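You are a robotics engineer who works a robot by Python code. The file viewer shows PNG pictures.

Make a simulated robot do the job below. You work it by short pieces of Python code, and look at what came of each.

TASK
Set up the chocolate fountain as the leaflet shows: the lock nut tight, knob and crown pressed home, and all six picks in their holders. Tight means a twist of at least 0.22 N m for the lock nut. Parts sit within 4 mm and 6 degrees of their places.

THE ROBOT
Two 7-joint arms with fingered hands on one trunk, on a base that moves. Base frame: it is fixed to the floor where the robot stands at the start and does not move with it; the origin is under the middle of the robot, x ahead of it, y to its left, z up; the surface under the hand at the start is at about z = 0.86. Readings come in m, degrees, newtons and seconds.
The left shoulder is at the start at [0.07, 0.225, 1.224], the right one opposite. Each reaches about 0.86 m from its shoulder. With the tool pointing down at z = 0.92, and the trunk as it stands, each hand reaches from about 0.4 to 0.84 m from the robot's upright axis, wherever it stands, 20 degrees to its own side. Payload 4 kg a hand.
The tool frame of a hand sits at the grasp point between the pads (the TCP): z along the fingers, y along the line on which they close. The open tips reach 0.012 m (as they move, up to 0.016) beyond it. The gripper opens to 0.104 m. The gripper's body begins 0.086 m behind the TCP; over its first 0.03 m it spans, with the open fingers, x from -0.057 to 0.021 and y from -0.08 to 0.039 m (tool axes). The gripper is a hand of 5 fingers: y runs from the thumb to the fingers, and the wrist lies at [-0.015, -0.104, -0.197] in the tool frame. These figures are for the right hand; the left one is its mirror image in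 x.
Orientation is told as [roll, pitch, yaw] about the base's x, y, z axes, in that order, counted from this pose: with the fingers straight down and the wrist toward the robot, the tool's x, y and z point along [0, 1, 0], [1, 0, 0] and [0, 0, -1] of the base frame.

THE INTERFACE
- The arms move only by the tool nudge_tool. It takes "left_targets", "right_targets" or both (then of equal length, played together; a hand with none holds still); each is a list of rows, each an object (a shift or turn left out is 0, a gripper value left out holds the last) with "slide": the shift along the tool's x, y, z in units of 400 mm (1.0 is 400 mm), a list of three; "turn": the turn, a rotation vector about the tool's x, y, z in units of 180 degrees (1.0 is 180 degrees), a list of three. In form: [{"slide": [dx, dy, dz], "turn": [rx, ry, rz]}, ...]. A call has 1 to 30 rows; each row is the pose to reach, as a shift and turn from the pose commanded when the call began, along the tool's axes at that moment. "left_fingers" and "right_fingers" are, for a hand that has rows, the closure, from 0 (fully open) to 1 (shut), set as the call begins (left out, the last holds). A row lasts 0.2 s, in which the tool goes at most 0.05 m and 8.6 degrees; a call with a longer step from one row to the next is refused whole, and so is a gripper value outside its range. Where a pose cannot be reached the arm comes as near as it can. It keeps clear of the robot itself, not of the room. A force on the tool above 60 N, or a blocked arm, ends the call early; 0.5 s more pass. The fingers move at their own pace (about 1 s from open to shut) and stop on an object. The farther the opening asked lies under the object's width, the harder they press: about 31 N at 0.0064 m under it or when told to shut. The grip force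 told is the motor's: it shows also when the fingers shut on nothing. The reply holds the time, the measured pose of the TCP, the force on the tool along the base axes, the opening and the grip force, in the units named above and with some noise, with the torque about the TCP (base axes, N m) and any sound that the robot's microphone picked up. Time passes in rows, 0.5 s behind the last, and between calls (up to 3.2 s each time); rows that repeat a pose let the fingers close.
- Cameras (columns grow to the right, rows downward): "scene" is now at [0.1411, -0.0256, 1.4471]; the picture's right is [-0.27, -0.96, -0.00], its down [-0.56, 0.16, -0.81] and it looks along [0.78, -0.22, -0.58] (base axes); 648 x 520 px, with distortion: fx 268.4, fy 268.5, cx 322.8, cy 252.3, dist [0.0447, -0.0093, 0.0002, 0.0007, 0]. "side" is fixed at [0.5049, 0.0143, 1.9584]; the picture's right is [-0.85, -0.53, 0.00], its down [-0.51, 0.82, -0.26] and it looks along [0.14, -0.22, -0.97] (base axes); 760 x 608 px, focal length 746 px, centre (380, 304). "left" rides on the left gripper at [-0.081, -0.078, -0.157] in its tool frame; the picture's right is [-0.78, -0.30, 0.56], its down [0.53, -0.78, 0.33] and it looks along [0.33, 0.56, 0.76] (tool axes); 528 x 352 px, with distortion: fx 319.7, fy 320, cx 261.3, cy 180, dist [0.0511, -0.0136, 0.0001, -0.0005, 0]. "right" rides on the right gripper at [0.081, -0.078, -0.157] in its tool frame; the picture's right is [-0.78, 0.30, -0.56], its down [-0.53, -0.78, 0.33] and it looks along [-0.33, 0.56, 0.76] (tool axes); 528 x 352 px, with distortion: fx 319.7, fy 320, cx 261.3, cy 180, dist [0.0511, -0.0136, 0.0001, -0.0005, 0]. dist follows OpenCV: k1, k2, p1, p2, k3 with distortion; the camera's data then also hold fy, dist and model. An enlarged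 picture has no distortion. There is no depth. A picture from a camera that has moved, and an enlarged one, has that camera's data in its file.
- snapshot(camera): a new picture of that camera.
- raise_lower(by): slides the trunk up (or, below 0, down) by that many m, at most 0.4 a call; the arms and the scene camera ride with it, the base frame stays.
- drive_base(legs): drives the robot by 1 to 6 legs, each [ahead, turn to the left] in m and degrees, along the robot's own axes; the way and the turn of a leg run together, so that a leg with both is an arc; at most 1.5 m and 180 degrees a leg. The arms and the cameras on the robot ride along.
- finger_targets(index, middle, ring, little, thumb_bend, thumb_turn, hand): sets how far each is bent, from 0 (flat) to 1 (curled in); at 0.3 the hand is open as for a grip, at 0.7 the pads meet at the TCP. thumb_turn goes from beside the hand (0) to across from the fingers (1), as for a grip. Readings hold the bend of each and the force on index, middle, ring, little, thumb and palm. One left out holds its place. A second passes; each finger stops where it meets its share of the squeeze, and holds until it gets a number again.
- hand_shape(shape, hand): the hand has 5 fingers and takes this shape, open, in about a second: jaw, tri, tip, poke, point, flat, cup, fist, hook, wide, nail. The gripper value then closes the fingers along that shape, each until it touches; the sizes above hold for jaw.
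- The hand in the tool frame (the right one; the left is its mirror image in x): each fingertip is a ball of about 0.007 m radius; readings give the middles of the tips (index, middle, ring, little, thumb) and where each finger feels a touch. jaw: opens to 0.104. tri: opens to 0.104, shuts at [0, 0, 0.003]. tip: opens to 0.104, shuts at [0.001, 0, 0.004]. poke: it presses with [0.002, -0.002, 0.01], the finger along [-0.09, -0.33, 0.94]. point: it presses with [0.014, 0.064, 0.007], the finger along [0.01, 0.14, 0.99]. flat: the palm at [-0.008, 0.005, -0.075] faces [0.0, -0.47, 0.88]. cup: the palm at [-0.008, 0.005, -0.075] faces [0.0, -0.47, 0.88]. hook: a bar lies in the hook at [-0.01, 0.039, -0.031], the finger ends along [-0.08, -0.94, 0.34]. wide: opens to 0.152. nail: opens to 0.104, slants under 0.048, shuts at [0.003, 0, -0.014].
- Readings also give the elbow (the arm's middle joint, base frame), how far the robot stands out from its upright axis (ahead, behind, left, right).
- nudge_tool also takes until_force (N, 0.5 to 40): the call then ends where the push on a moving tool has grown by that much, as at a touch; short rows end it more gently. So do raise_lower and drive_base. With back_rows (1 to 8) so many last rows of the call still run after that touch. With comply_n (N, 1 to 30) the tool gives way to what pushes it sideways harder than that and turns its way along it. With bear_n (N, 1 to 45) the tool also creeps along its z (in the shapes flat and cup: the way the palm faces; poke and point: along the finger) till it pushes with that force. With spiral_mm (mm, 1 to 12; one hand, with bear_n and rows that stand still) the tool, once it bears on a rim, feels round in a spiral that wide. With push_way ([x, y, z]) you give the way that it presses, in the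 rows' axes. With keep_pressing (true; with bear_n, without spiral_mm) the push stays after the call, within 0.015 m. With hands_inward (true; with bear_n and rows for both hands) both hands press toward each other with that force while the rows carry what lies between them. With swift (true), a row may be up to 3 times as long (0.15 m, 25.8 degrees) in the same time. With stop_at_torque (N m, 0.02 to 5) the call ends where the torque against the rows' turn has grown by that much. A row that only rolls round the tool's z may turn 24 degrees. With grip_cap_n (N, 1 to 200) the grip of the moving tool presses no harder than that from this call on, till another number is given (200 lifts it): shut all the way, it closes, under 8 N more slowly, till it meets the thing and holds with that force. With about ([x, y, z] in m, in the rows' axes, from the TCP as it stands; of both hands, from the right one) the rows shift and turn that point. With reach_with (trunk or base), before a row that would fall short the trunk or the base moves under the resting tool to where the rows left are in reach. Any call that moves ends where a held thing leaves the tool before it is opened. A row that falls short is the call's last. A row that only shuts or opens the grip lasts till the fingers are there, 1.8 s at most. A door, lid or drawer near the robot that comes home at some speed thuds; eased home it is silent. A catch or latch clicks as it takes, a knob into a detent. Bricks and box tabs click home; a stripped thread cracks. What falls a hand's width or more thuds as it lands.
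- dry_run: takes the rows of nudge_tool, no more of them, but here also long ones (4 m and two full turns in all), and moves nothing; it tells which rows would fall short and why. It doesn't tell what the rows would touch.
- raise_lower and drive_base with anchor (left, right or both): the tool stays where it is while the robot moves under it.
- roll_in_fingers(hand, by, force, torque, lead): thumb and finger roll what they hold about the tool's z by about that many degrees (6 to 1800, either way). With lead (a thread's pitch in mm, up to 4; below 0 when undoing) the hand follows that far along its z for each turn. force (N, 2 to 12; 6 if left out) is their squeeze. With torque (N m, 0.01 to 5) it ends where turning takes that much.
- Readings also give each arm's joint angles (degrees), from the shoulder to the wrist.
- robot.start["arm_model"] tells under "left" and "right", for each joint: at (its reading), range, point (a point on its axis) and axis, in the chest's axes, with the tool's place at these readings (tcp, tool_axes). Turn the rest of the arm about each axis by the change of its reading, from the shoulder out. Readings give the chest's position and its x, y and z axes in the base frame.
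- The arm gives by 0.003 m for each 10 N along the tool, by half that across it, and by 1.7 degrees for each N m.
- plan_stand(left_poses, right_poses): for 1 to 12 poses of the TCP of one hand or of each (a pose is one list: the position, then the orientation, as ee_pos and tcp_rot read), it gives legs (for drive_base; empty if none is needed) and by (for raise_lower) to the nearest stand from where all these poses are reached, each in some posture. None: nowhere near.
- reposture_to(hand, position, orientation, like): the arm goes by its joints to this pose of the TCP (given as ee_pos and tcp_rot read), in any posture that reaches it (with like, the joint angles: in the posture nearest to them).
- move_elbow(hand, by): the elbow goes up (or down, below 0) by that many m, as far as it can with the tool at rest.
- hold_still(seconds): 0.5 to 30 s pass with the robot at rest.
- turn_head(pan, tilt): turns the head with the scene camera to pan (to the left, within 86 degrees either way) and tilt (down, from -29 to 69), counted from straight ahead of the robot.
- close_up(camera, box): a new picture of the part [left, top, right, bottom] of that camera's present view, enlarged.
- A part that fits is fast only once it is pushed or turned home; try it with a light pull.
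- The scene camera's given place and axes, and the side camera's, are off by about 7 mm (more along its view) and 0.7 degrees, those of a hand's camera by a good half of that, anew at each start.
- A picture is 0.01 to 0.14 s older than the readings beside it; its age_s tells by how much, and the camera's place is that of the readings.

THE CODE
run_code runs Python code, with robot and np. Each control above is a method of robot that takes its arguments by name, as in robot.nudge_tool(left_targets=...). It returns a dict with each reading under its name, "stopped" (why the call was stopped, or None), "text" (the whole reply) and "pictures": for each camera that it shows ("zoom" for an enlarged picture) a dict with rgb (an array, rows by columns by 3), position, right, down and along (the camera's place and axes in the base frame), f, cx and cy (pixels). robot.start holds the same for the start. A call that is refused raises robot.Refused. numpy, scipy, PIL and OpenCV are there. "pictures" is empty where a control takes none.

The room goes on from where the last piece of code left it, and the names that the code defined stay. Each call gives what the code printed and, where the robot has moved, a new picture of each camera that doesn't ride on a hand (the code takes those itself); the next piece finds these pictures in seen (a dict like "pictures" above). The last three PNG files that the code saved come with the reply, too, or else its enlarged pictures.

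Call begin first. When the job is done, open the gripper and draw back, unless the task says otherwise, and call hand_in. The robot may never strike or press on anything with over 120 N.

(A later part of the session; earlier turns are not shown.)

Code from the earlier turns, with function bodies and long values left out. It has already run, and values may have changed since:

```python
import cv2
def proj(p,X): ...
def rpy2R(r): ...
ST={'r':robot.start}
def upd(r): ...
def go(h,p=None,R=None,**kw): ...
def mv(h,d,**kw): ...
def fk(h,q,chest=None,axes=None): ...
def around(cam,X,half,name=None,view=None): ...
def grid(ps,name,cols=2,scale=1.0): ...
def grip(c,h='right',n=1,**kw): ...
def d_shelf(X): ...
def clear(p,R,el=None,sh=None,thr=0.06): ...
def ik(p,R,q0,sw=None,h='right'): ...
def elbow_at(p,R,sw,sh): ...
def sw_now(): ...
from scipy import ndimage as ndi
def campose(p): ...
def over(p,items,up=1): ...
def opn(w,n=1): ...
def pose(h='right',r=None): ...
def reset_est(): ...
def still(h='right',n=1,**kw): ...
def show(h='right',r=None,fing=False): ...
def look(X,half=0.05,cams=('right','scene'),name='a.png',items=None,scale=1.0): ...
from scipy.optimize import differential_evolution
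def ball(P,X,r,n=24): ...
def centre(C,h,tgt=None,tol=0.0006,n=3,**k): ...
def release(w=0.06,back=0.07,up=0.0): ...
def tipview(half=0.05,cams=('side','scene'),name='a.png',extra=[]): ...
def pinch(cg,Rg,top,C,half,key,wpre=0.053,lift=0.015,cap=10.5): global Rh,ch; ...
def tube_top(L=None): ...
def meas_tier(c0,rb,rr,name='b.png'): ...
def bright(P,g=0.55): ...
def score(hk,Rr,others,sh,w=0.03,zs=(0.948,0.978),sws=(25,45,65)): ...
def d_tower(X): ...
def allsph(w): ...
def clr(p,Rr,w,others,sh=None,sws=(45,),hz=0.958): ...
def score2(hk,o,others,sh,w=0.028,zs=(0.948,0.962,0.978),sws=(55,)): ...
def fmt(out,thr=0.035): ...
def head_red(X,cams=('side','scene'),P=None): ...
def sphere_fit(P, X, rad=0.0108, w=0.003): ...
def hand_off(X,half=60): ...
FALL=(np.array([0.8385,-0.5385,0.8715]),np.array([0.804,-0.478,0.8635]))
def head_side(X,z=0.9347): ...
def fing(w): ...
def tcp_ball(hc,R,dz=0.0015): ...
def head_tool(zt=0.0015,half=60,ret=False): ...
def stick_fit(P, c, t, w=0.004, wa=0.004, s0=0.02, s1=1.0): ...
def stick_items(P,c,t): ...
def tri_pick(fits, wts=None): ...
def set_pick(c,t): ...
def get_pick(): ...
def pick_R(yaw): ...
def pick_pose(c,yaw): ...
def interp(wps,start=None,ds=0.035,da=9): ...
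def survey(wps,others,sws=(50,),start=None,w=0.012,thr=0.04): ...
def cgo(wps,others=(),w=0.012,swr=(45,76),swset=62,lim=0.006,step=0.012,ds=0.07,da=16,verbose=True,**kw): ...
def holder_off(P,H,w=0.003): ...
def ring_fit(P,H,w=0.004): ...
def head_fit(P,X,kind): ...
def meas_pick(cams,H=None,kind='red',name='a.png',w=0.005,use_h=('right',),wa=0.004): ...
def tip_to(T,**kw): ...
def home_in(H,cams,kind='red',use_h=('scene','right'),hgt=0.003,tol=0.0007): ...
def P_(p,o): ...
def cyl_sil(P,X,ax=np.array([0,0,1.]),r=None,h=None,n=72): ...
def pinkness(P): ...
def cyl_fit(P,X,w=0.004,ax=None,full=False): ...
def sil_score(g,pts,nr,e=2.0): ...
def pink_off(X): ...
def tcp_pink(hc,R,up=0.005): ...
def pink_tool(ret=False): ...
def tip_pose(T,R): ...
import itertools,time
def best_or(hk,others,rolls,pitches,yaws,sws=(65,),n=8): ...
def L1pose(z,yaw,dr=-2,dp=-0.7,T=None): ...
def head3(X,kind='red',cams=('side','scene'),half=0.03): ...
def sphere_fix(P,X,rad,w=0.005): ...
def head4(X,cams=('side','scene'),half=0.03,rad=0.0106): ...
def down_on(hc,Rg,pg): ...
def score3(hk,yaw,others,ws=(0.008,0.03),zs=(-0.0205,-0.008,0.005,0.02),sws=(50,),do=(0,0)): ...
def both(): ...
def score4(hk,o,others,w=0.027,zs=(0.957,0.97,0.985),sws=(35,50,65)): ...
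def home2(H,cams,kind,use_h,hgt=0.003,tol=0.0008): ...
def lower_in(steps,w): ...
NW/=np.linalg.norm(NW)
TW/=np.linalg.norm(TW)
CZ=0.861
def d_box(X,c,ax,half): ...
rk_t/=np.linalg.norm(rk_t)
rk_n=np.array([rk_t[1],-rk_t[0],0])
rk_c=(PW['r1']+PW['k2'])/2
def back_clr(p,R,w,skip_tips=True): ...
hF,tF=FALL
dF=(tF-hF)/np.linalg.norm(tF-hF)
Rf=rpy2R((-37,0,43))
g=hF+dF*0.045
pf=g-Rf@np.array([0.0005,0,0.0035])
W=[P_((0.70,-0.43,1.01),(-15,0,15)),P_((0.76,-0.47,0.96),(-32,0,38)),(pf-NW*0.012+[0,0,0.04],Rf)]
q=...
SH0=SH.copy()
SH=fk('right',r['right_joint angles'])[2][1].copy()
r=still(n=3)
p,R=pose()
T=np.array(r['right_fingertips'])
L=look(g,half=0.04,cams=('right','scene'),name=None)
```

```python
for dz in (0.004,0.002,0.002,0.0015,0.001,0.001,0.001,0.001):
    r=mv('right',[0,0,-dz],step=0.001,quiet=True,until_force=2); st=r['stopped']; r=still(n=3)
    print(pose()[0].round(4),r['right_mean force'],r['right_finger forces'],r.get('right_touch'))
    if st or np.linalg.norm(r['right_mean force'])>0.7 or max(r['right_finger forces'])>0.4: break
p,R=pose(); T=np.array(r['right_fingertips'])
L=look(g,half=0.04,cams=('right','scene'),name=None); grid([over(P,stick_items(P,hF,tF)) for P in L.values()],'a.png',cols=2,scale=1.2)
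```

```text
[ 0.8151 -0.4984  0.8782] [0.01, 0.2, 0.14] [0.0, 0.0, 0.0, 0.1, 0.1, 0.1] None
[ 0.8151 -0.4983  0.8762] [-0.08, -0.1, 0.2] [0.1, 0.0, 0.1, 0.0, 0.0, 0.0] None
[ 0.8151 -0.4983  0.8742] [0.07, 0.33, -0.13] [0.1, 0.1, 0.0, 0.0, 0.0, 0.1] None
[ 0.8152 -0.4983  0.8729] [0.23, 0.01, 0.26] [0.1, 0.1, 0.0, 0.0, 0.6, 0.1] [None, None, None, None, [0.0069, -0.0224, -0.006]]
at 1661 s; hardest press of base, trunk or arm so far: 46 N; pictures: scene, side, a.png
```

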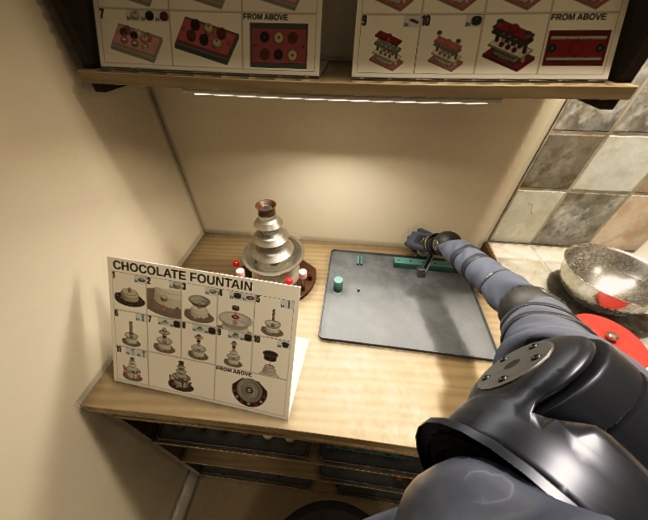

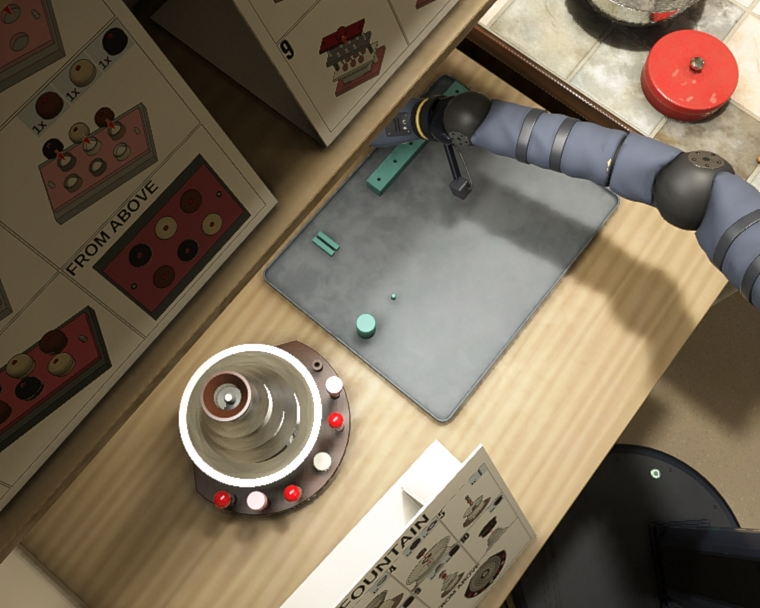

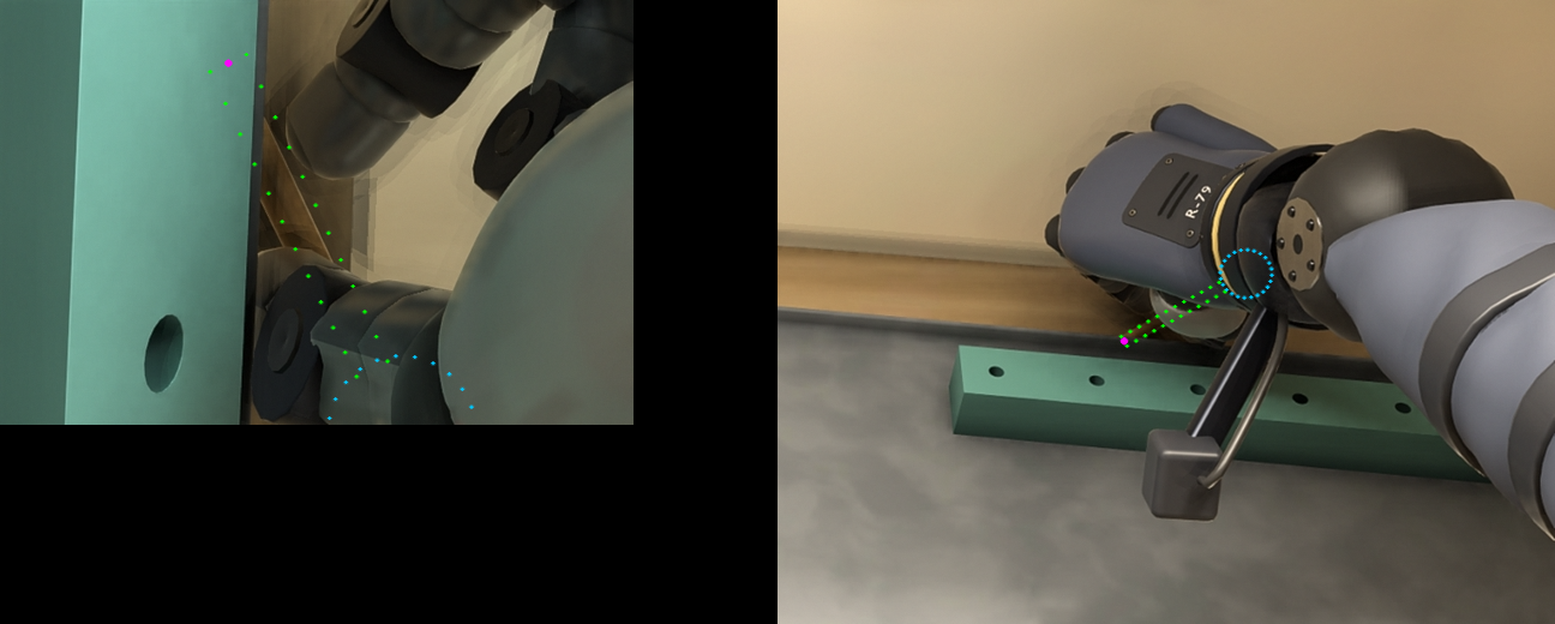

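```python
print(p+R@np.array([0.0069,-0.0224,-0.006]))
r=mv('right',NW*0.0015+[0,0,0.0005],step=0.001,quiet=True,until_force=2); r=opn(0.0078,n=2); show(fing=True)
for dz in (0.0015,0.001,0.001,0.001,0.001):
    r=mv('right',[0,0,-dz],step=0.001,quiet=True,until_force=2); st=r['stopped']; r=still(n=3)
    print(pose()[0].round(4),r['right_mean force'],r['right_finger forces'],r.get('right_touch'))
    if st or np.linalg.norm(r['right_mean force'])>0.7 or max(r['right_finger forces'])>0.4: break
P=around('right',g,55); grid([over(P,[])],'a.png',cols=1,scale=1.4); show(fing=True)
```

```text
[ 0.7926 -0.507   0.8735]
t=1662.8 p=[0.8163, -0.5, 0.8739] est=[ 0.8166 -0.4987  0.8735] rot=[-37.1, -0.2, 43.3] F=[-0.5, -0.1, 0.3] T=[0.0, 0.01, 0.03] w=0.0104 g=2.5
   ff [0.0, 0.1, 0.0, 0.0, 0.0, 0.1] tips [[0.0009, 0.0066, 0.003], [-0.0091, -0.0038, -0.0512], [-0.0002, -0.0112, 0.0022]]
   >> right_mean force: [-0.19, 0.31, -0.09]
[ 0.8167 -0.4986  0.8719] [-0.05, -0.02, 0.19] [0.1, 0.0, 0.0, 0.0, 0.1, 0.0] None
[ 0.8169 -0.4986  0.8709] [0.24, -0.57, 1.69] [1.8, 0.0, 0.0, 0.0, 0.2, 0.0] [[0.0042, 0.0067, 0.01], None, None, None, None]
t=1665.5 p=[0.8177, -0.4988, 0.8716] est=[ 0.8169 -0.4986  0.8709] rot=[-37.1, -0.3, 43.3] F=[0.7, 0.6, 2.0] T=[-0.01, -0.04, -0.01] w=0.0103 g=3.2
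   ff [1.8, 0.0, 0.0, 0.0, 0.2, 0.0] tips [[0.0009, 0.0066, 0.003], [-0.0088, -0.0039, -0.0515], [-0.0002, -0.0112, 0.0022]]
   >> right_mean force: [0.24, -0.57, 1.69] | right_touch: [[0.0042, 0.0067, 0.01], -, -, -, -]
at 1666 s; hardest press of base, trunk or arm so far: 46 N; pictures: scene, side, a.png
```

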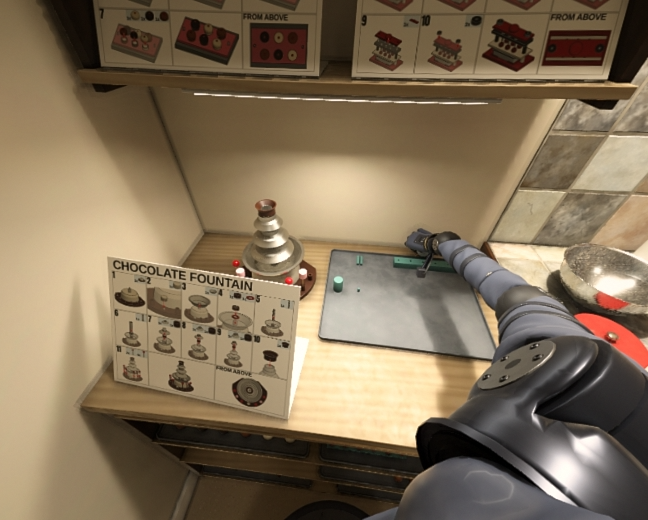

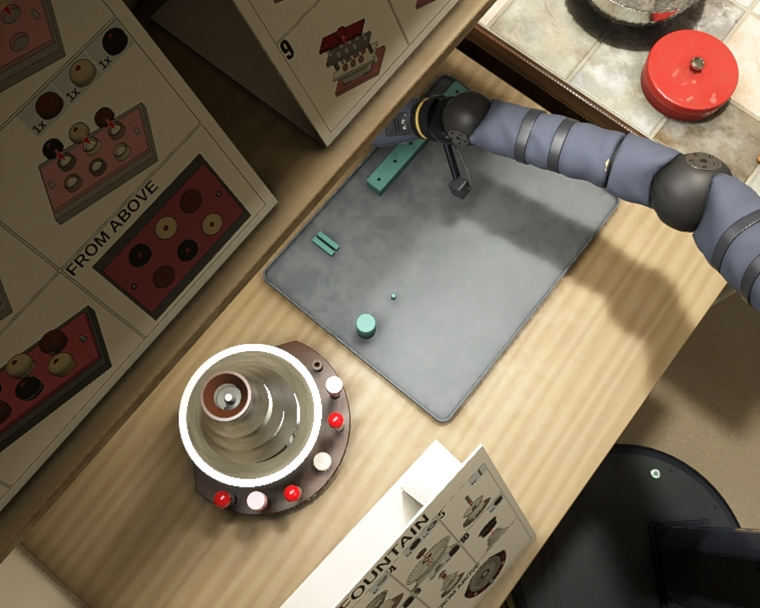

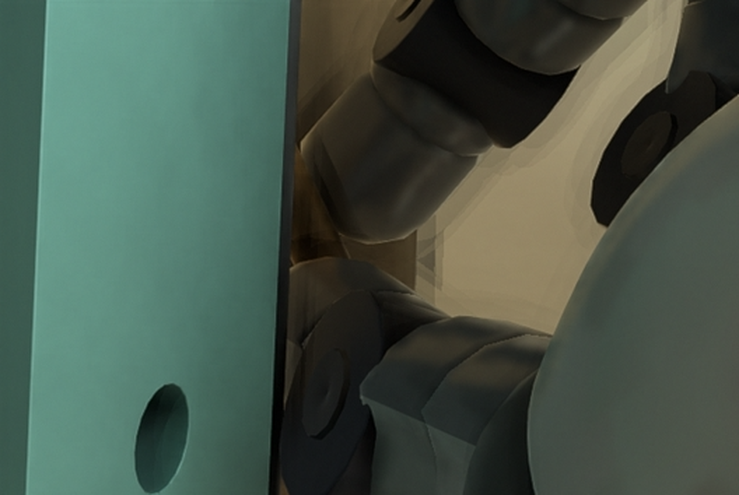

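```python
r=grip(1.0,n=5,grip_cap_n=5); show(fing=True); print(r['right_bend'])
P=around('right',g,55); Pd=around('side',(0.80,-0.48,0.865),45); grid([over(P,[]),over(Pd,[])],'a.png',cols=2,scale=1.2)
```

```text
t=1666.7 p=[0.8176, -0.4984, 0.8719] est=[ 0.8169 -0.4986  0.8709] rot=[-37.1, -0.3, 43.3] F=[-0.1, -0.8, 1.6] T=[-0.02, -0.03, -0.04] w=0.007 g=5.2
   ff [2.5, 0.0, 0.0, 0.0, 2.7, 0.0] tips [[0.0014, 0.0059, 0.0024], [-0.0084, -0.0032, -0.0562], [0.0003, -0.0083, 0.0018]]
   >> right_mean force: [0.57, -0.34, 2.57] | right_touch: [[0.0046, 0.001, 0.0039], -, -, -, [0.0011, -0.0038, 0.0059]]
[0.71, 0.99, 1.0, 1.0, 0.67, 1.0]
at 1667 s; hardest press of base, trunk or arm so far: 46 N; pictures: scene, side, a.png
```

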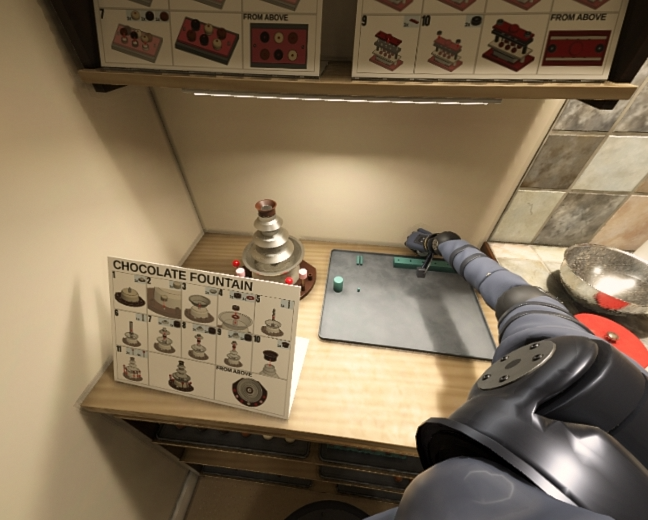

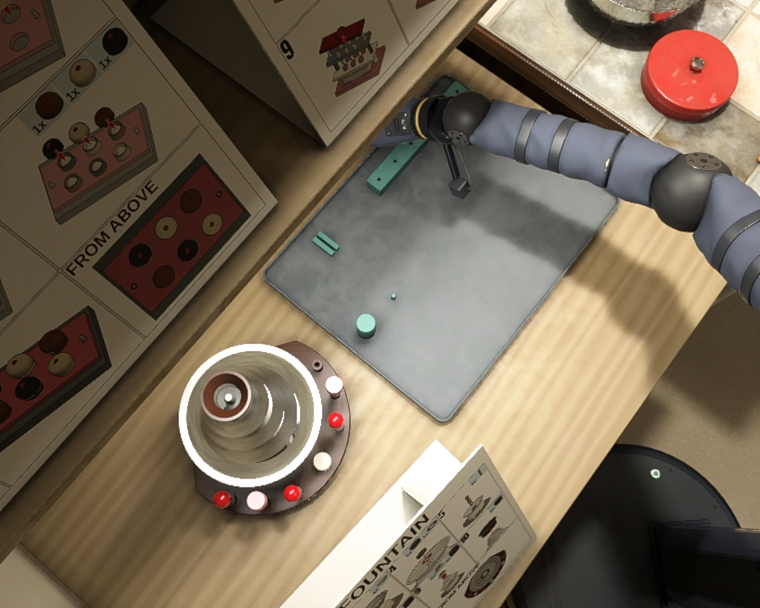

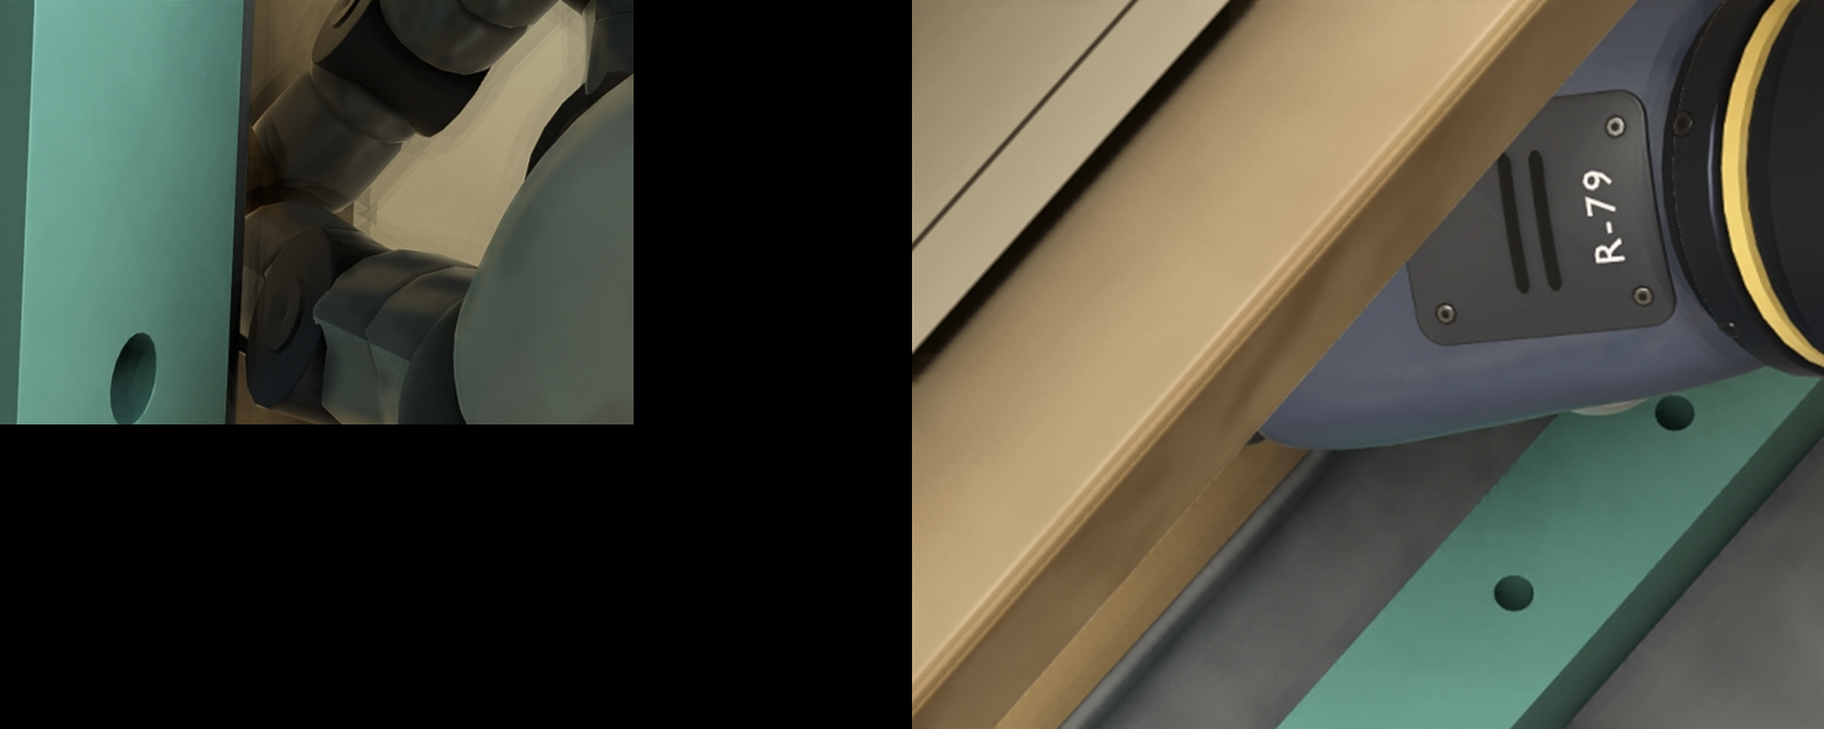

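```python
r=mv('right',[0,0,0.006]-NW*0.001,step=0.0015,quiet=True); r=still(n=4); show(fing=True)
P=around('right',g+[0,0,0.004],70); Ps=around('scene',g,26); grid([over(P,[]),over(Ps,[])],'a.png',cols=2,scale=1.2)
```

```text
t=1668.7 p=[0.8159, -0.4985, 0.8783] est=[ 0.8159 -0.4985  0.8783] rot=[-37.1, -0.2, 43.3] F=[0.4, 1.3, -1.1] T=[-0.01, 0.01, 0.01] w=0.0 g=4.5
   >> stopped in row 6 (right hand): the held thing left the tool; the commanded pose is now the measured one
t=1670.1 p=[0.8159, -0.4984, 0.8782] est=[ 0.8159 -0.4985  0.8783] rot=[-37.1, -0.2, 43.3] F=[-0.4, -1.0, -0.2] T=[-0.02, -0.02, -0.01] w=0.0 g=5.3
   ff [0.0, 0.0, 0.0, 0.0, 0.0, 0.1] tips [[0.0018, 0.0022, 0.0041], [-0.0093, -0.0034, -0.0477], [-0.0011, -0.0077, 0.0044]]
   >> right_mean force: [0.2, 0.03, 0.02]
at 1673 s; hardest press of base, trunk or arm so far: 46 N; pictures: scene, side, a.png
```

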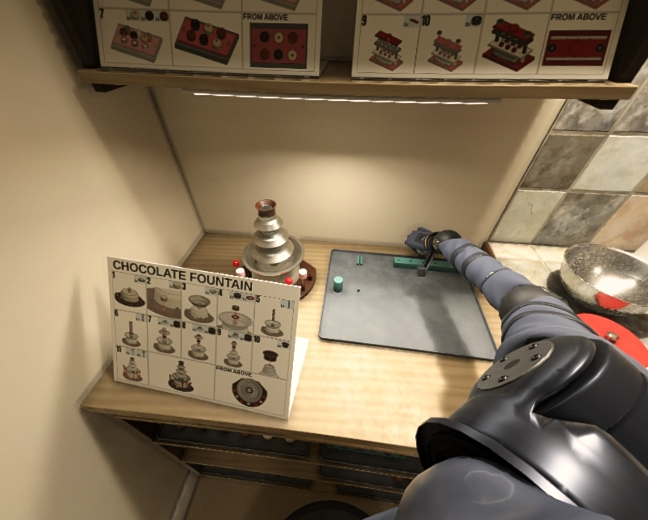

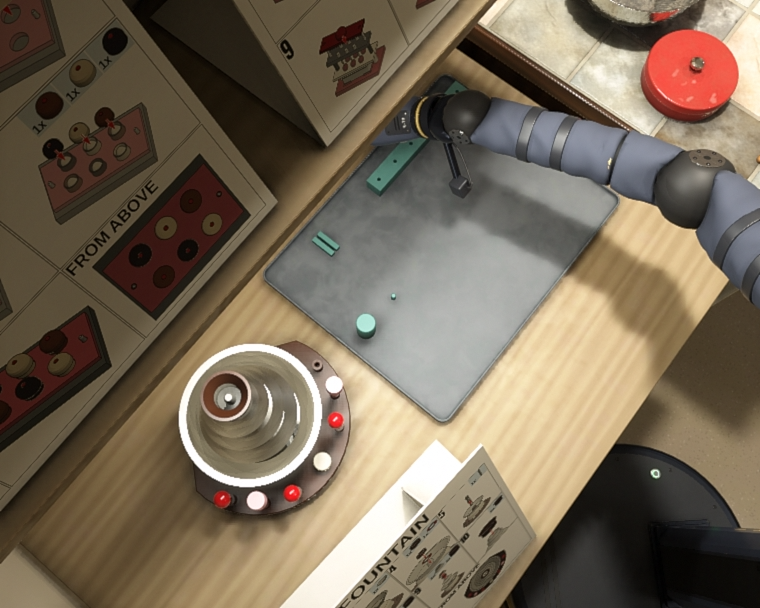

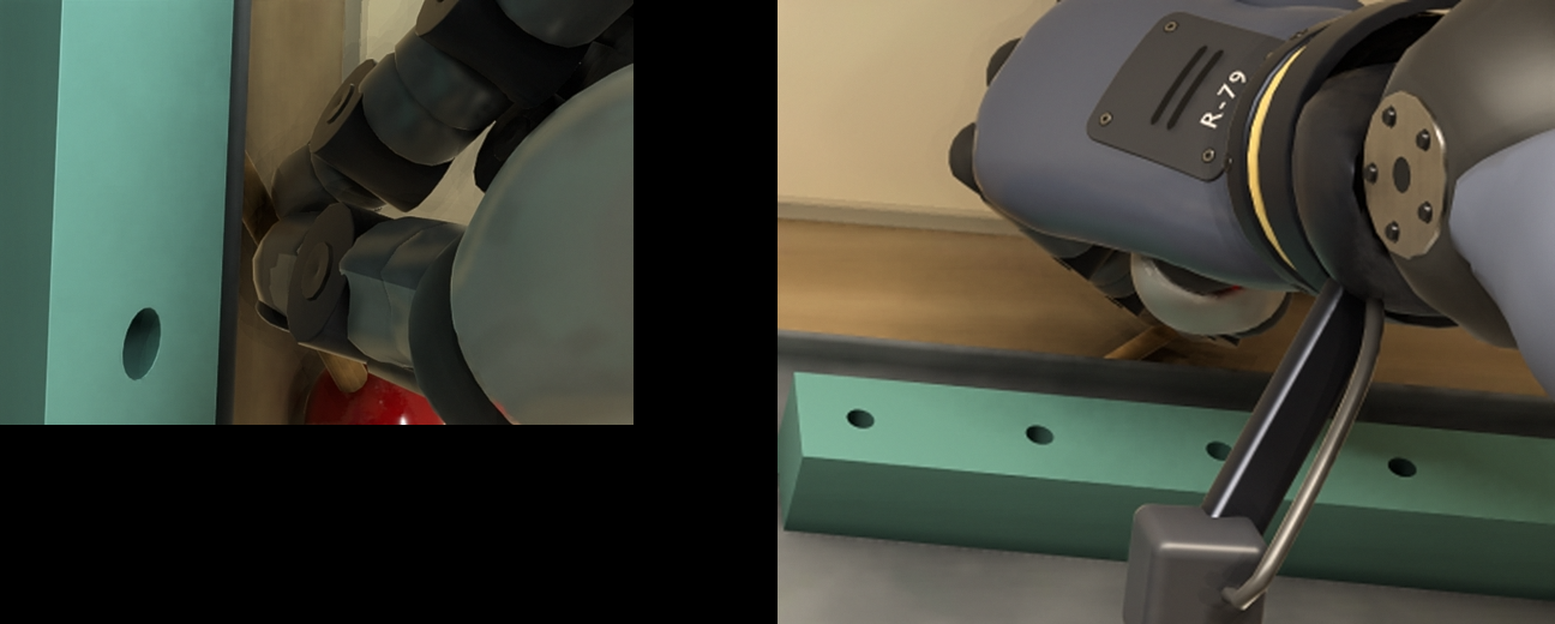

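```python
r=mv('right',-NW*0.008+[0,0,0.035],step=0.005,quiet=True,until_force=3); opn(0.014); show(fing=True)
CZ=0.8604; W0=np.array([0.848,-0.539,0])
def wd(X): return -(np.array(X)-W0)@NW
def back_clr(p,R,w,skip_tips=True):
    S,N,W_=allsph(w); S=np.vstack([S,[0.001,-w/2-0.0125,-0.008,0.0075]]); N=N+['tDIP']; X=p+S[:,:3]@R.T; res={}
    lipc=W0-NW*0.0614+[0,0,0.867]
    for n,d in [('wall',-(X-W0)@NW),('lip',d_box(X,lipc,[NW,TW,[0,0,1]],np.array([0.0025,0.3,0.0065]))),('rack',d_box(X,rk_c,[rk_n,rk_t,[0,0,1]],np.array([0.0145,0.113,0.0125]))),('floor',X[:,2]-np.where((X-lipc)@NW<0,0.8645,CZ)),('shelf',d_shelf(X))]:
        d=d-S[:,3]
        if n=='floor' and skip_tips: d=np.where([k in('itip','ttip') for k in N],1,d)
        i=np.argmin(d); res[n]=(d[i],d[i],N[i])
    dd=np.linalg.norm(X[N.index('wrist')]-SH); res['reach']=(0.632-dd,0.632-dd,'')
    return res
t0=time.time(); rs=[]
for gd in np.arange(0.022,0.0421,0.002):
  for o in itertools.product(range(-55,36,5),(-12,-6,0),range(-70,66,5)):
    R=rpy2R(o); g=W0+TW*0.02-NW*gd; g[2]=CZ+0.008+abs(R[2,1])*0.010; p=g-R@np.array([0.0005,0,0.0035]); out=back_clr(p,R,0.011)
    # pick headings that fit in the gap with the pinch 19 mm from the head
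    best=None
    for h in range(40,128,2):
        sn=np.sin(np.radians(h-83)); dh=gd-0.019*sn; dt=gd+0.05*sn
        if 0.0105<=dh<=0.0484 and 0.003<=dt<=0.056:
            sk=abs(h-90-o[2])
            if best is None or sk<best[0]: best=(sk,h,round(dh,4),round(dt,4))
    if best and best[0]<=15: rs.append((min(v[0] for k,v in out.items() if k not in('reach','floor')),round(gd,3),o,best,out))
rs.sort(key=lambda a:-a[0]); print(time.time()-t0)
for m,gd,o,b,out in rs[:12]: print(round(m,4),gd,o,b,fmt(out,0.02))
print()
for m,gd,o,b,out in [a for a in rs if a[3][1]>95][:12]: print(round(m,4),gd,o,b,fmt(out,0.02))
```

```text
t=1678.8 p=[0.8065, -0.4972, 0.9127] est=[ 0.8072 -0.4974  0.9129] rot=[-37.1, -0.2, 43.3] F=[-0.6, 0.4, 0.1] T=[-0.01, 0.01, -0.03] w=0.0123 g=0.1
   ff [0.1, 0.0, 0.0, 0.0, 0.0, 0.0] tips [[0.0002, 0.0145, 0.0039], [-0.009, -0.0039, -0.0469], [-0.0002, -0.0148, 0.0026]]
   >> right_mean force: [-0.02, 0.16, -0.06]
13.656226396560669
0.0068 0.032 (15, 0, -55) (13, 48, np.float64(0.0429), np.float64(0.0033)) {'wall': (0.0068, 'iPIP'), 'lip': (0.0069, 'tDIP'), 'rack': (0.0155, 'lDIP'), 'floor': (0.0117, 'tDIP'), 'reach': (0.0094, '')}
0.0066 0.032 (10, -6, -55) (13, 48, np.float64(0.0429), np.float64(0.0033)) {'wall': (0.0071, 'iPIP'), 'lip': (0.0066, 'tDIP'), 'rack': (0.0186, 'lDIP'), 'floor': (0.011, 'tDIP'), 'reach': (0.0108, '')}
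0.0061 0.032 (20, 0, -55) (13, 48, np.float64(0.0429), np.float64(0.0033)) {'wall': (0.0092, 'iPIP'), 'lip': (0.0061, 'tDIP'), 'rack': (0.011, 'lDIP'), 'floor': (0.0115, 'tDIP'), 'reach': (0.0161, '')}
0.006 0.03 (25, 0, -50) (12, 52, np.float64(0.0398), np.float64(0.0042)) {'wall': (0.0068, 'iPIP'), 'lip': (0.006, 'tIP'), 'rack': (0.0125, 'lDIP'), 'floor': (0.0111, 'tDIP'), 'reach': (0.0176, '')}
0.0058 0.034 (10, 0, -55) (11, 46, np.float64(0.0454), np.float64(0.0039)) {'wall': (0.0064, 'iPIP'), 'lip': (0.0058, 'tDIP'), 'rack': (0.0187, 'lDIP'), 'floor': (0.0119, 'tDIP'), 'reach': (0.0033, '')}
0.0058 0.032 (15, -6, -55) (13, 48, np.float64(0.0429), np.float64(0.0033)) {'wall': (0.0095, 'iPIP'), 'lip': (0.0058, 'tIP'), 'rack': (0.014, 'lDIP'), 'floor': (0.0108, 'tDIP'), 'reach': (0.0184, '')}
0.0058 0.036 (5, 0, -60) (14, 44, np.float64(0.048), np.float64(0.0045)) {'wall': (0.008, 'iPIP'), 'lip': (0.0058, 'tDIP'), 'floor': (0.012, 'tDIP'), 'reach': (-0.0079, '')}
0.0057 0.032 (5, -12, -55) (13, 48, np.float64(0.0429), np.float64(0.0033)) {'wall': (0.0076, 'iPIP'), 'lip': (0.0057, 'tIP'), 'rack': (0.0165, 'tMCP'), 'floor': (0.0101, 'tDIP'), 'reach': (0.009, '')}
0.0056 0.028 (20, -6, -50) (14, 54, np.float64(0.0372), np.float64(0.0038)) {'wall': (0.0056, 'iPIP'), 'lip': (0.0064, 'tIP'), 'rack': (0.0154, 'tMCP'), 'floor': (0.0106, 'tDIP')}
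0.0055 0.036 (0, -6, -60) (14, 44, np.float64(0.048), np.float64(0.0045)) {'wall': (0.0078, 'camera'), 'lip': (0.0055, 'tDIP'), 'floor': (0.0111, 'tDIP'), 'reach': (-0.011, '')}
0.0055 0.034 (5, -6, -55) (11, 46, np.float64(0.0454), np.float64(0.0039)) {'wall': (0.0067, 'iPIP'), 'lip': (0.0055, 'tDIP'), 'floor': (0.0111, 'tDIP'), 'reach': (0.0037, '')}
0.0054 0.028 (15, -12, -50) (14, 54, np.float64(0.0372), np.float64(0.0038)) {'wall': (0.0066, 'iPIP'), 'lip': (0.0054, 'tIP'), 'rack': (0.0124, 'tMCP'), 'floor': (0.0098, 'tDIP')}

0.0024 0.024 (-50, 0, 45) (13, 122, np.float64(0.012), np.float64(0.0555)) {'wall': (0.0024, 'rPIP'), 'lip': (0.0027, 'tIP'), 'rack': (0.0031, 'tMCP'), 'floor': (0.0075, 'tDIP')}
0.0023 0.024 (-45, -6, 45) (13, 122, np.float64(0.012), np.float64(0.0555)) {'wall': (0.0023, 'rPIP'), 'lip': (0.0027, 'tIP'), 'rack': (0.0027, 'tMCP'), 'floor': (0.0074, 'tDIP')}
0.0017 0.024 (-40, -12, 45) (13, 122, np.float64(0.012), np.float64(0.0555)) {'wall': (0.0024, 'rPIP'), 'lip': (0.0027, 'tIP'), 'rack': (0.0017, 'tMCP'), 'floor': (0.0071, 'tDIP'), 'reach': (0.017, '')}
0.0011 0.028 (-45, 0, 40) (14, 116, np.float64(0.0177), np.float64(0.0552)) {'wall': (0.0011, 'rPIP'), 'lip': (0.0011, 'tIP'), 'rack': (0.0054, 'tMCP'), 'floor': (0.0083, 'tDIP')}
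0.001 0.028 (-40, -6, 40) (14, 116, np.float64(0.0177), np.float64(0.0552)) {'wall': (0.0015, 'rPIP'), 'lip': (0.001, 'tIP'), 'rack': (0.0044, 'tMCP'), 'floor': (0.0081, 'tDIP')}
0.0009 0.024 (-40, -12, 40) (8, 122, np.float64(0.012), np.float64(0.0555)) {'wall': (0.0011, 'rPIP'), 'lip': (0.002, 'tIP'), 'rack': (0.0009, 'tMCP'), 'floor': (0.0071, 'tDIP')}
0.0008 0.026 (-50, 0, 40) (12, 118, np.float64(0.0151), np.float64(0.0547)) {'wall': (0.002, 'rPIP'), 'lip': (0.0008, 'tIP'), 'rack': (0.0021, 'tMCP'), 'floor': (0.0075, 'tDIP')}
0.0007 0.026 (-45, -6, 40) (12, 118, np.float64(0.0151), np.float64(0.0547)) {'wall': (0.0025, 'rPIP'), 'lip': (0.0007, 'tIP'), 'rack': (0.0014, 'tMCP'), 'floor': (0.0074, 'tDIP')}
0.0006 0.028 (-35, -12, 40) (14, 116, np.float64(0.0177), np.float64(0.0552)) {'wall': (0.0022, 'rPIP'), 'lip': (0.0006, 'tIP'), 'rack': (0.0028, 'tMCP'), 'floor': (0.0078, 'tDIP'), 'reach': (0.0199, '')}
0.0006 0.032 (-35, -6, 35) (15, 110, np.float64(0.0234), np.float64(0.0547)) {'wall': (0.0014, 'rPIP'), 'lip': (0.0006, 'tIP'), 'rack': (0.0067, 'tMCP'), 'floor': (0.0087, 'tDIP')}
0.0005 0.03 (-30, -12, 35) (11, 114, np.float64(0.0202), np.float64(0.0558)) {'wall': (0.0005, 'rPIP'), 'lip': (0.0005, 'tIP'), 'rack': (0.0049, 'tMCP'), 'floor': (0.0083, 'tDIP'), 'reach': (0.0199, '')}
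0.0005 0.024 (-45, -6, 40) (8, 122, np.float64(0.012), np.float64(0.0555)) {'wall': (0.0005, 'rPIP'), 'lip': (0.0022, 'tIP'), 'rack': (0.0021, 'tMCP'), 'floor': (0.0074, 'tDIP')}
at 1679 s; hardest press of base, trunk or arm so far: 46 N; pictures: scene, side
```

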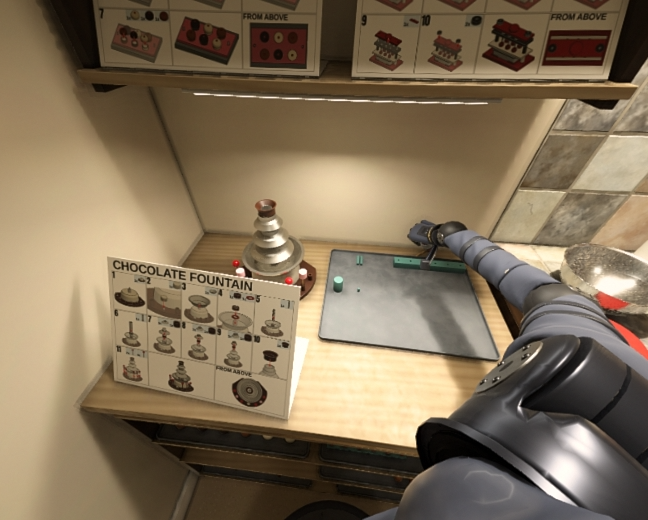

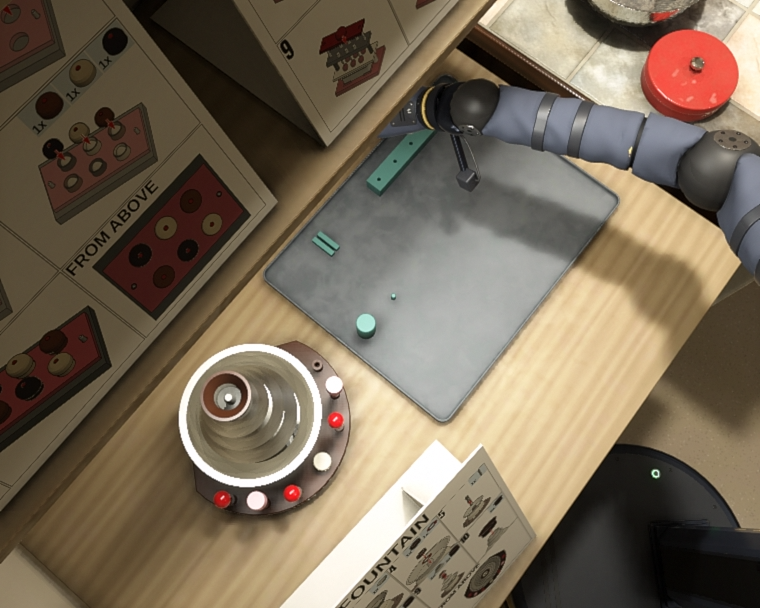

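```python
def fit_lying(h0,t0,cams=('right','scene'),name='a.png',zf=None):
    # pick lying on a level surface: unknowns head x,y and heading
    zf=CZ if zf is None else zf
    L=look((h0+t0)/2,half=0.05,cams=cams,name=None); D=[]
    for P in L.values():
        im=cv2.GaussianBlur(P['rgb'].astype(np.float32),(0,0),0.9); D.append((P,im,campose(P)[0]))
    def geo(x):
        h=np.array([x[0],x[1],zf+0.0105]); return h,np.array([h[0]+0.0685*np.cos(x[2]),h[1]+0.0685*np.sin(x[2]),zf+0.0025])
    ss=np.linspace(0.2,0.85,25)[:,None]; ph=np.linspace(0,2*np.pi,48,endpoint=False)[:,None]
    def cost(x):
        h,t=geo(x); tot=0
        for P,im,o in D:
            def samp(Y):
                u=proj(P,Y); return np.stack([ndi.map_coordinates(im[...,k],[u[:,1],u[:,0]],order=1,mode='nearest') for k in range(3)],1)
            v=(h-o)/np.linalg.norm(h-o); a=np.cross(v,[0,0,1]); a/=np.linalg.norm(a); b=np.cross(v,a); ring=np.cos(ph)*a+np.sin(ph)*b; e=max(0.0005,1.5*np.linalg.norm(h-o)/P['f'])
            red=lambda C:(C[:,0]-1.5*C[:,1])/(C[:,0]+20)
            tot+=np.clip(red(samp(h+ring*(0.0106-e)))-red(samp(h+ring*(0.0106+e))),-0.2,0.5).mean()*2
            A=h+(t-h)*ss; n=np.cross(t-h,A.mean(0)-o); n/=np.linalg.norm(n); lg=lambda Y:np.log(samp(Y)[:,0]+10)
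            tot+=0.5*(np.clip(abs(lg(A+n*(0.0025-e))-lg(A+n*(0.0025+e))),0,0.3).mean()+np.clip(abs(lg(A-n*(0.0025-e))-lg(A-n*(0.0025+e))),0,0.3).mean())*2
        return -tot
    a0=np.arctan2(*(t0-h0)[1::-1])
    s=differential_evolution(cost,[(h0[0]-0.008,h0[0]+0.008),(h0[1]-0.008,h0[1]+0.008),(a0-0.2,a0+0.2)],popsize=18,maxiter=40,seed=0,tol=1e-4,polish=False)
    h,t=geo(s.x); print('head',h,'tip',t,'heading',round(np.degrees(s.x[2]),1),'q',round(-s.fun,2))
    if name: grid([over(P,stick_items(P,h,t)) for P in L.values()],name,cols=len(L),scale=1.1)
    return h,t
hF,tF=fit_lying(hF,tF); print(wd(hF),wd(tF)); dF=(tF-hF)/np.linalg.norm(tF-hF)
rs=[]
for s in (0.02,0.023,0.026,0.029):
  for o in itertools.product(range(-54,-35,3),(-6,-3,0,3),(42,46,50,54,58)):
    R=rpy2R(o); g=hF+dF*s; g[2]=CZ+0.0078+abs(R[2,1])*0.010; p=g-R@np.array([0.0005,0,0.003]); out=back_clr(p,R,0.011)
    rs.append((min(v[0] for k,v in out.items() if k!='reach'),s,o,out))
for s in (0.02,0.023,0.026,0.029):
  for y in (46,50,54,58):
    m,s_,o,out=max([a for a in rs if a[1]==s and a[2][2]==y],key=lambda a:a[0]); print(round(m,4),s,o,fmt(out,0.02))
```

```text
head [ 0.8386 -0.5402  0.8709] tip [ 0.8024 -0.4821  0.8629] heading 121.9 q 1.63
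0.009187706992752362 0.05218877666871659
0.0015 0.02 (-48, -6, 46) {'wall': (0.0019, 'rPIP'), 'lip': (0.004, 'tIP'), 'rack': (0.0015, 'tMCP'), 'floor': (0.0064, 'tDIP')}
0.0032 0.02 (-54, 3, 50) {'wall': (0.0036, 'rPIP'), 'lip': (0.0052, 'tIP'), 'rack': (0.0032, 'thumbbase'), 'floor': (0.0062, 'iDIP')}
0.004 0.02 (-48, -3, 54) {'wall': (0.004, 'rPIP'), 'lip': (0.006, 'tIP'), 'rack': (0.0046, 'thumbbase'), 'floor': (0.0069, 'tDIP'), 'reach': (0.0136, '')}
0.006 0.02 (-51, 3, 58) {'wall': (0.006, 'rPIP'), 'lip': (0.0075, 'tIP'), 'rack': (0.0062, 'thumbbase'), 'floor': (0.0067, 'iDIP'), 'reach': (0.0146, '')}
0.0028 0.023 (-54, 3, 46) {'wall': (0.0032, 'rPIP'), 'lip': (0.0032, 'tIP'), 'rack': (0.0028, 'tMCP'), 'floor': (0.0062, 'iDIP')}
0.0035 0.023 (-51, 3, 50) {'wall': (0.0035, 'rPIP'), 'lip': (0.0046, 'tIP'), 'rack': (0.0058, 'tMCP'), 'floor': (0.0067, 'iDIP')}
0.0052 0.023 (-51, 3, 54) {'wall': (0.0057, 'rPIP'), 'lip': (0.0052, 'tIP'), 'rack': (0.0062, 'thumbbase'), 'floor': (0.0067, 'iDIP')}
0.0059 0.023 (-51, 3, 58) {'wall': (0.0079, 'rPIP'), 'lip': (0.0059, 'tIP'), 'rack': (0.0062, 'thumbbase'), 'floor': (0.0067, 'iDIP'), 'reach': (0.0167, '')}
0.0027 0.026 (-51, 3, 46) {'wall': (0.0032, 'rPIP'), 'lip': (0.0027, 'tIP'), 'rack': (0.0045, 'tMCP'), 'floor': (0.0067, 'iDIP')}
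0.0033 0.026 (-48, 3, 50) {'wall': (0.0033, 'rPIP'), 'lip': (0.0041, 'tIP'), 'rack': (0.0074, 'tMCP'), 'floor': (0.0073, 'iDIP')}
0.0046 0.026 (-48, 3, 54) {'wall': (0.0054, 'rPIP'), 'lip': (0.0046, 'tIP'), 'rack': (0.0081, 'tMCP'), 'floor': (0.0073, 'iDIP'), 'reach': (0.0199, '')}
0.0054 0.026 (-45, 3, 58) {'wall': (0.0054, 'rPIP'), 'lip': (0.0063, 'tIP'), 'rack': (0.0115, 'tMCP'), 'floor': (0.0077, 'iDIP'), 'reach': (0.0122, '')}
0.0024 0.029 (-48, 3, 46) {'wall': (0.0032, 'rPIP'), 'lip': (0.0024, 'tIP'), 'rack': (0.0063, 'tMCP'), 'floor': (0.0073, 'iDIP')}
0.0032 0.029 (-45, 3, 50) {'wall': (0.0032, 'rPIP'), 'lip': (0.0037, 'tIP'), 'rack': (0.0091, 'tMCP'), 'floor': (0.0077, 'iDIP')}
0.0042 0.029 (-45, 3, 54) {'wall': (0.0052, 'rPIP'), 'lip': (0.0042, 'tIP'), 'rack': (0.0097, 'tMCP'), 'floor': (0.0077, 'iDIP'), 'reach': (0.0185, '')}
0.0051 0.029 (-42, 3, 58) {'wall': (0.0051, 'lPIP'), 'lip': (0.0058, 'tIP'), 'rack': (0.013, 'tMCP'), 'floor': (0.0082, 'iDIP'), 'reach': (0.01, '')}
at 1679 s; hardest press of base, trunk or arm so far: 46 N; pictures: a.png
```

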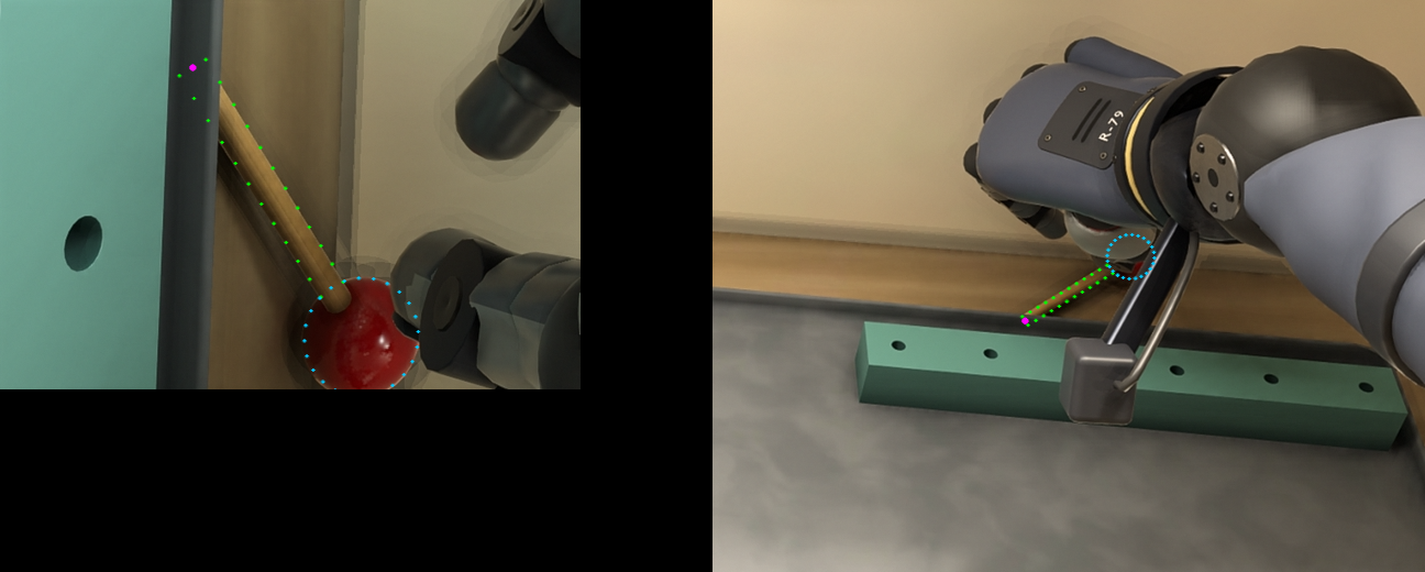

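```python
hF=(hF+FALL[0]*[1,1,0]+[0,0,hF[2]])/2; tF=(tF+FALL[1]*[1,1,0]+[0,0,tF[2]])/2; dF=(tF-hF)/np.linalg.norm(tF-hF); print(hF,tF)
Rf=rpy2R((-50,2,53)); g=hF+dF*0.023; g[2]=CZ+0.008; pf=g-Rf@np.array([0.0005,0,0.003]); print(fmt(back_clr(pf,Rf,0.014),0.03))
W=[(pf-NW*0.012+[0,0,0.04],Rf),(pf-NW*0.002+[0,0,0.022],Rf),(pf+[0,0,0.011],Rf)]
for p_,R_ in W:
    print(fmt(back_clr(p_,R_,0.014),0.03))
    r=go('right',p_,R_,step=0.004,astep=2,quiet=True,until_force=2)
    if r['stopped']: break
r=still(n=3); show(fing=True); print(sw_now(),r['right_joint angles'])
L=look(g,half=0.04,cams=('right','scene'),name=None); grid([over(P,stick_items(P,hF,tF)) for P in L.values()],'a.png',cols=2,scale=1.2)
```

```text
[ 0.8385 -0.5394  0.8709] [ 0.8032 -0.4801  0.8629]
{'wall': (0.0046, 'rPIP'), 'lip': (0.0044, 'tIP'), 'rack': (0.0062, 'thumbbase'), 'floor': (0.0069, 'iDIP'), 'reach': (0.0204, '')}
{'wall': (0.0166, 'rPIP')}
{'wall': (0.0066, 'rPIP'), 'lip': (0.0218, 'tDIP'), 'rack': (0.0258, 'tMCP'), 'floor': (0.0289, 'iDIP')}
{'wall': (0.0046, 'rPIP'), 'lip': (0.0127, 'tIP'), 'rack': (0.0159, 'tMCP'), 'floor': (0.0179, 'iDIP'), 'reach': (0.0256, '')}
t=1685.2 p=[0.8267, -0.519, 0.8811] est=[ 0.8256 -0.5186  0.8816] rot=[-50.0, 1.9, 53.2] F=[0.3, 0.1, -0.7] T=[0.0, 0.03, -0.02] w=0.0124 g=0.1
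   ff [0.1, 0.0, 0.0, 0.0, 0.0, 0.1] tips [[0.0002, 0.0145, 0.0039], [-0.009, -0.0039, -0.0469], [-0.0002, -0.0148, 0.0026]]
   >> right_mean force: [0.21, 0.04, 0.22]
80.44505307152816 [15.4, 59.6, -20.0, 44.5, 88.9, -10.9, -85.7]
at 1685 s; hardest press of base, trunk or arm so far: 46 N; pictures: scene, side, a.png
```

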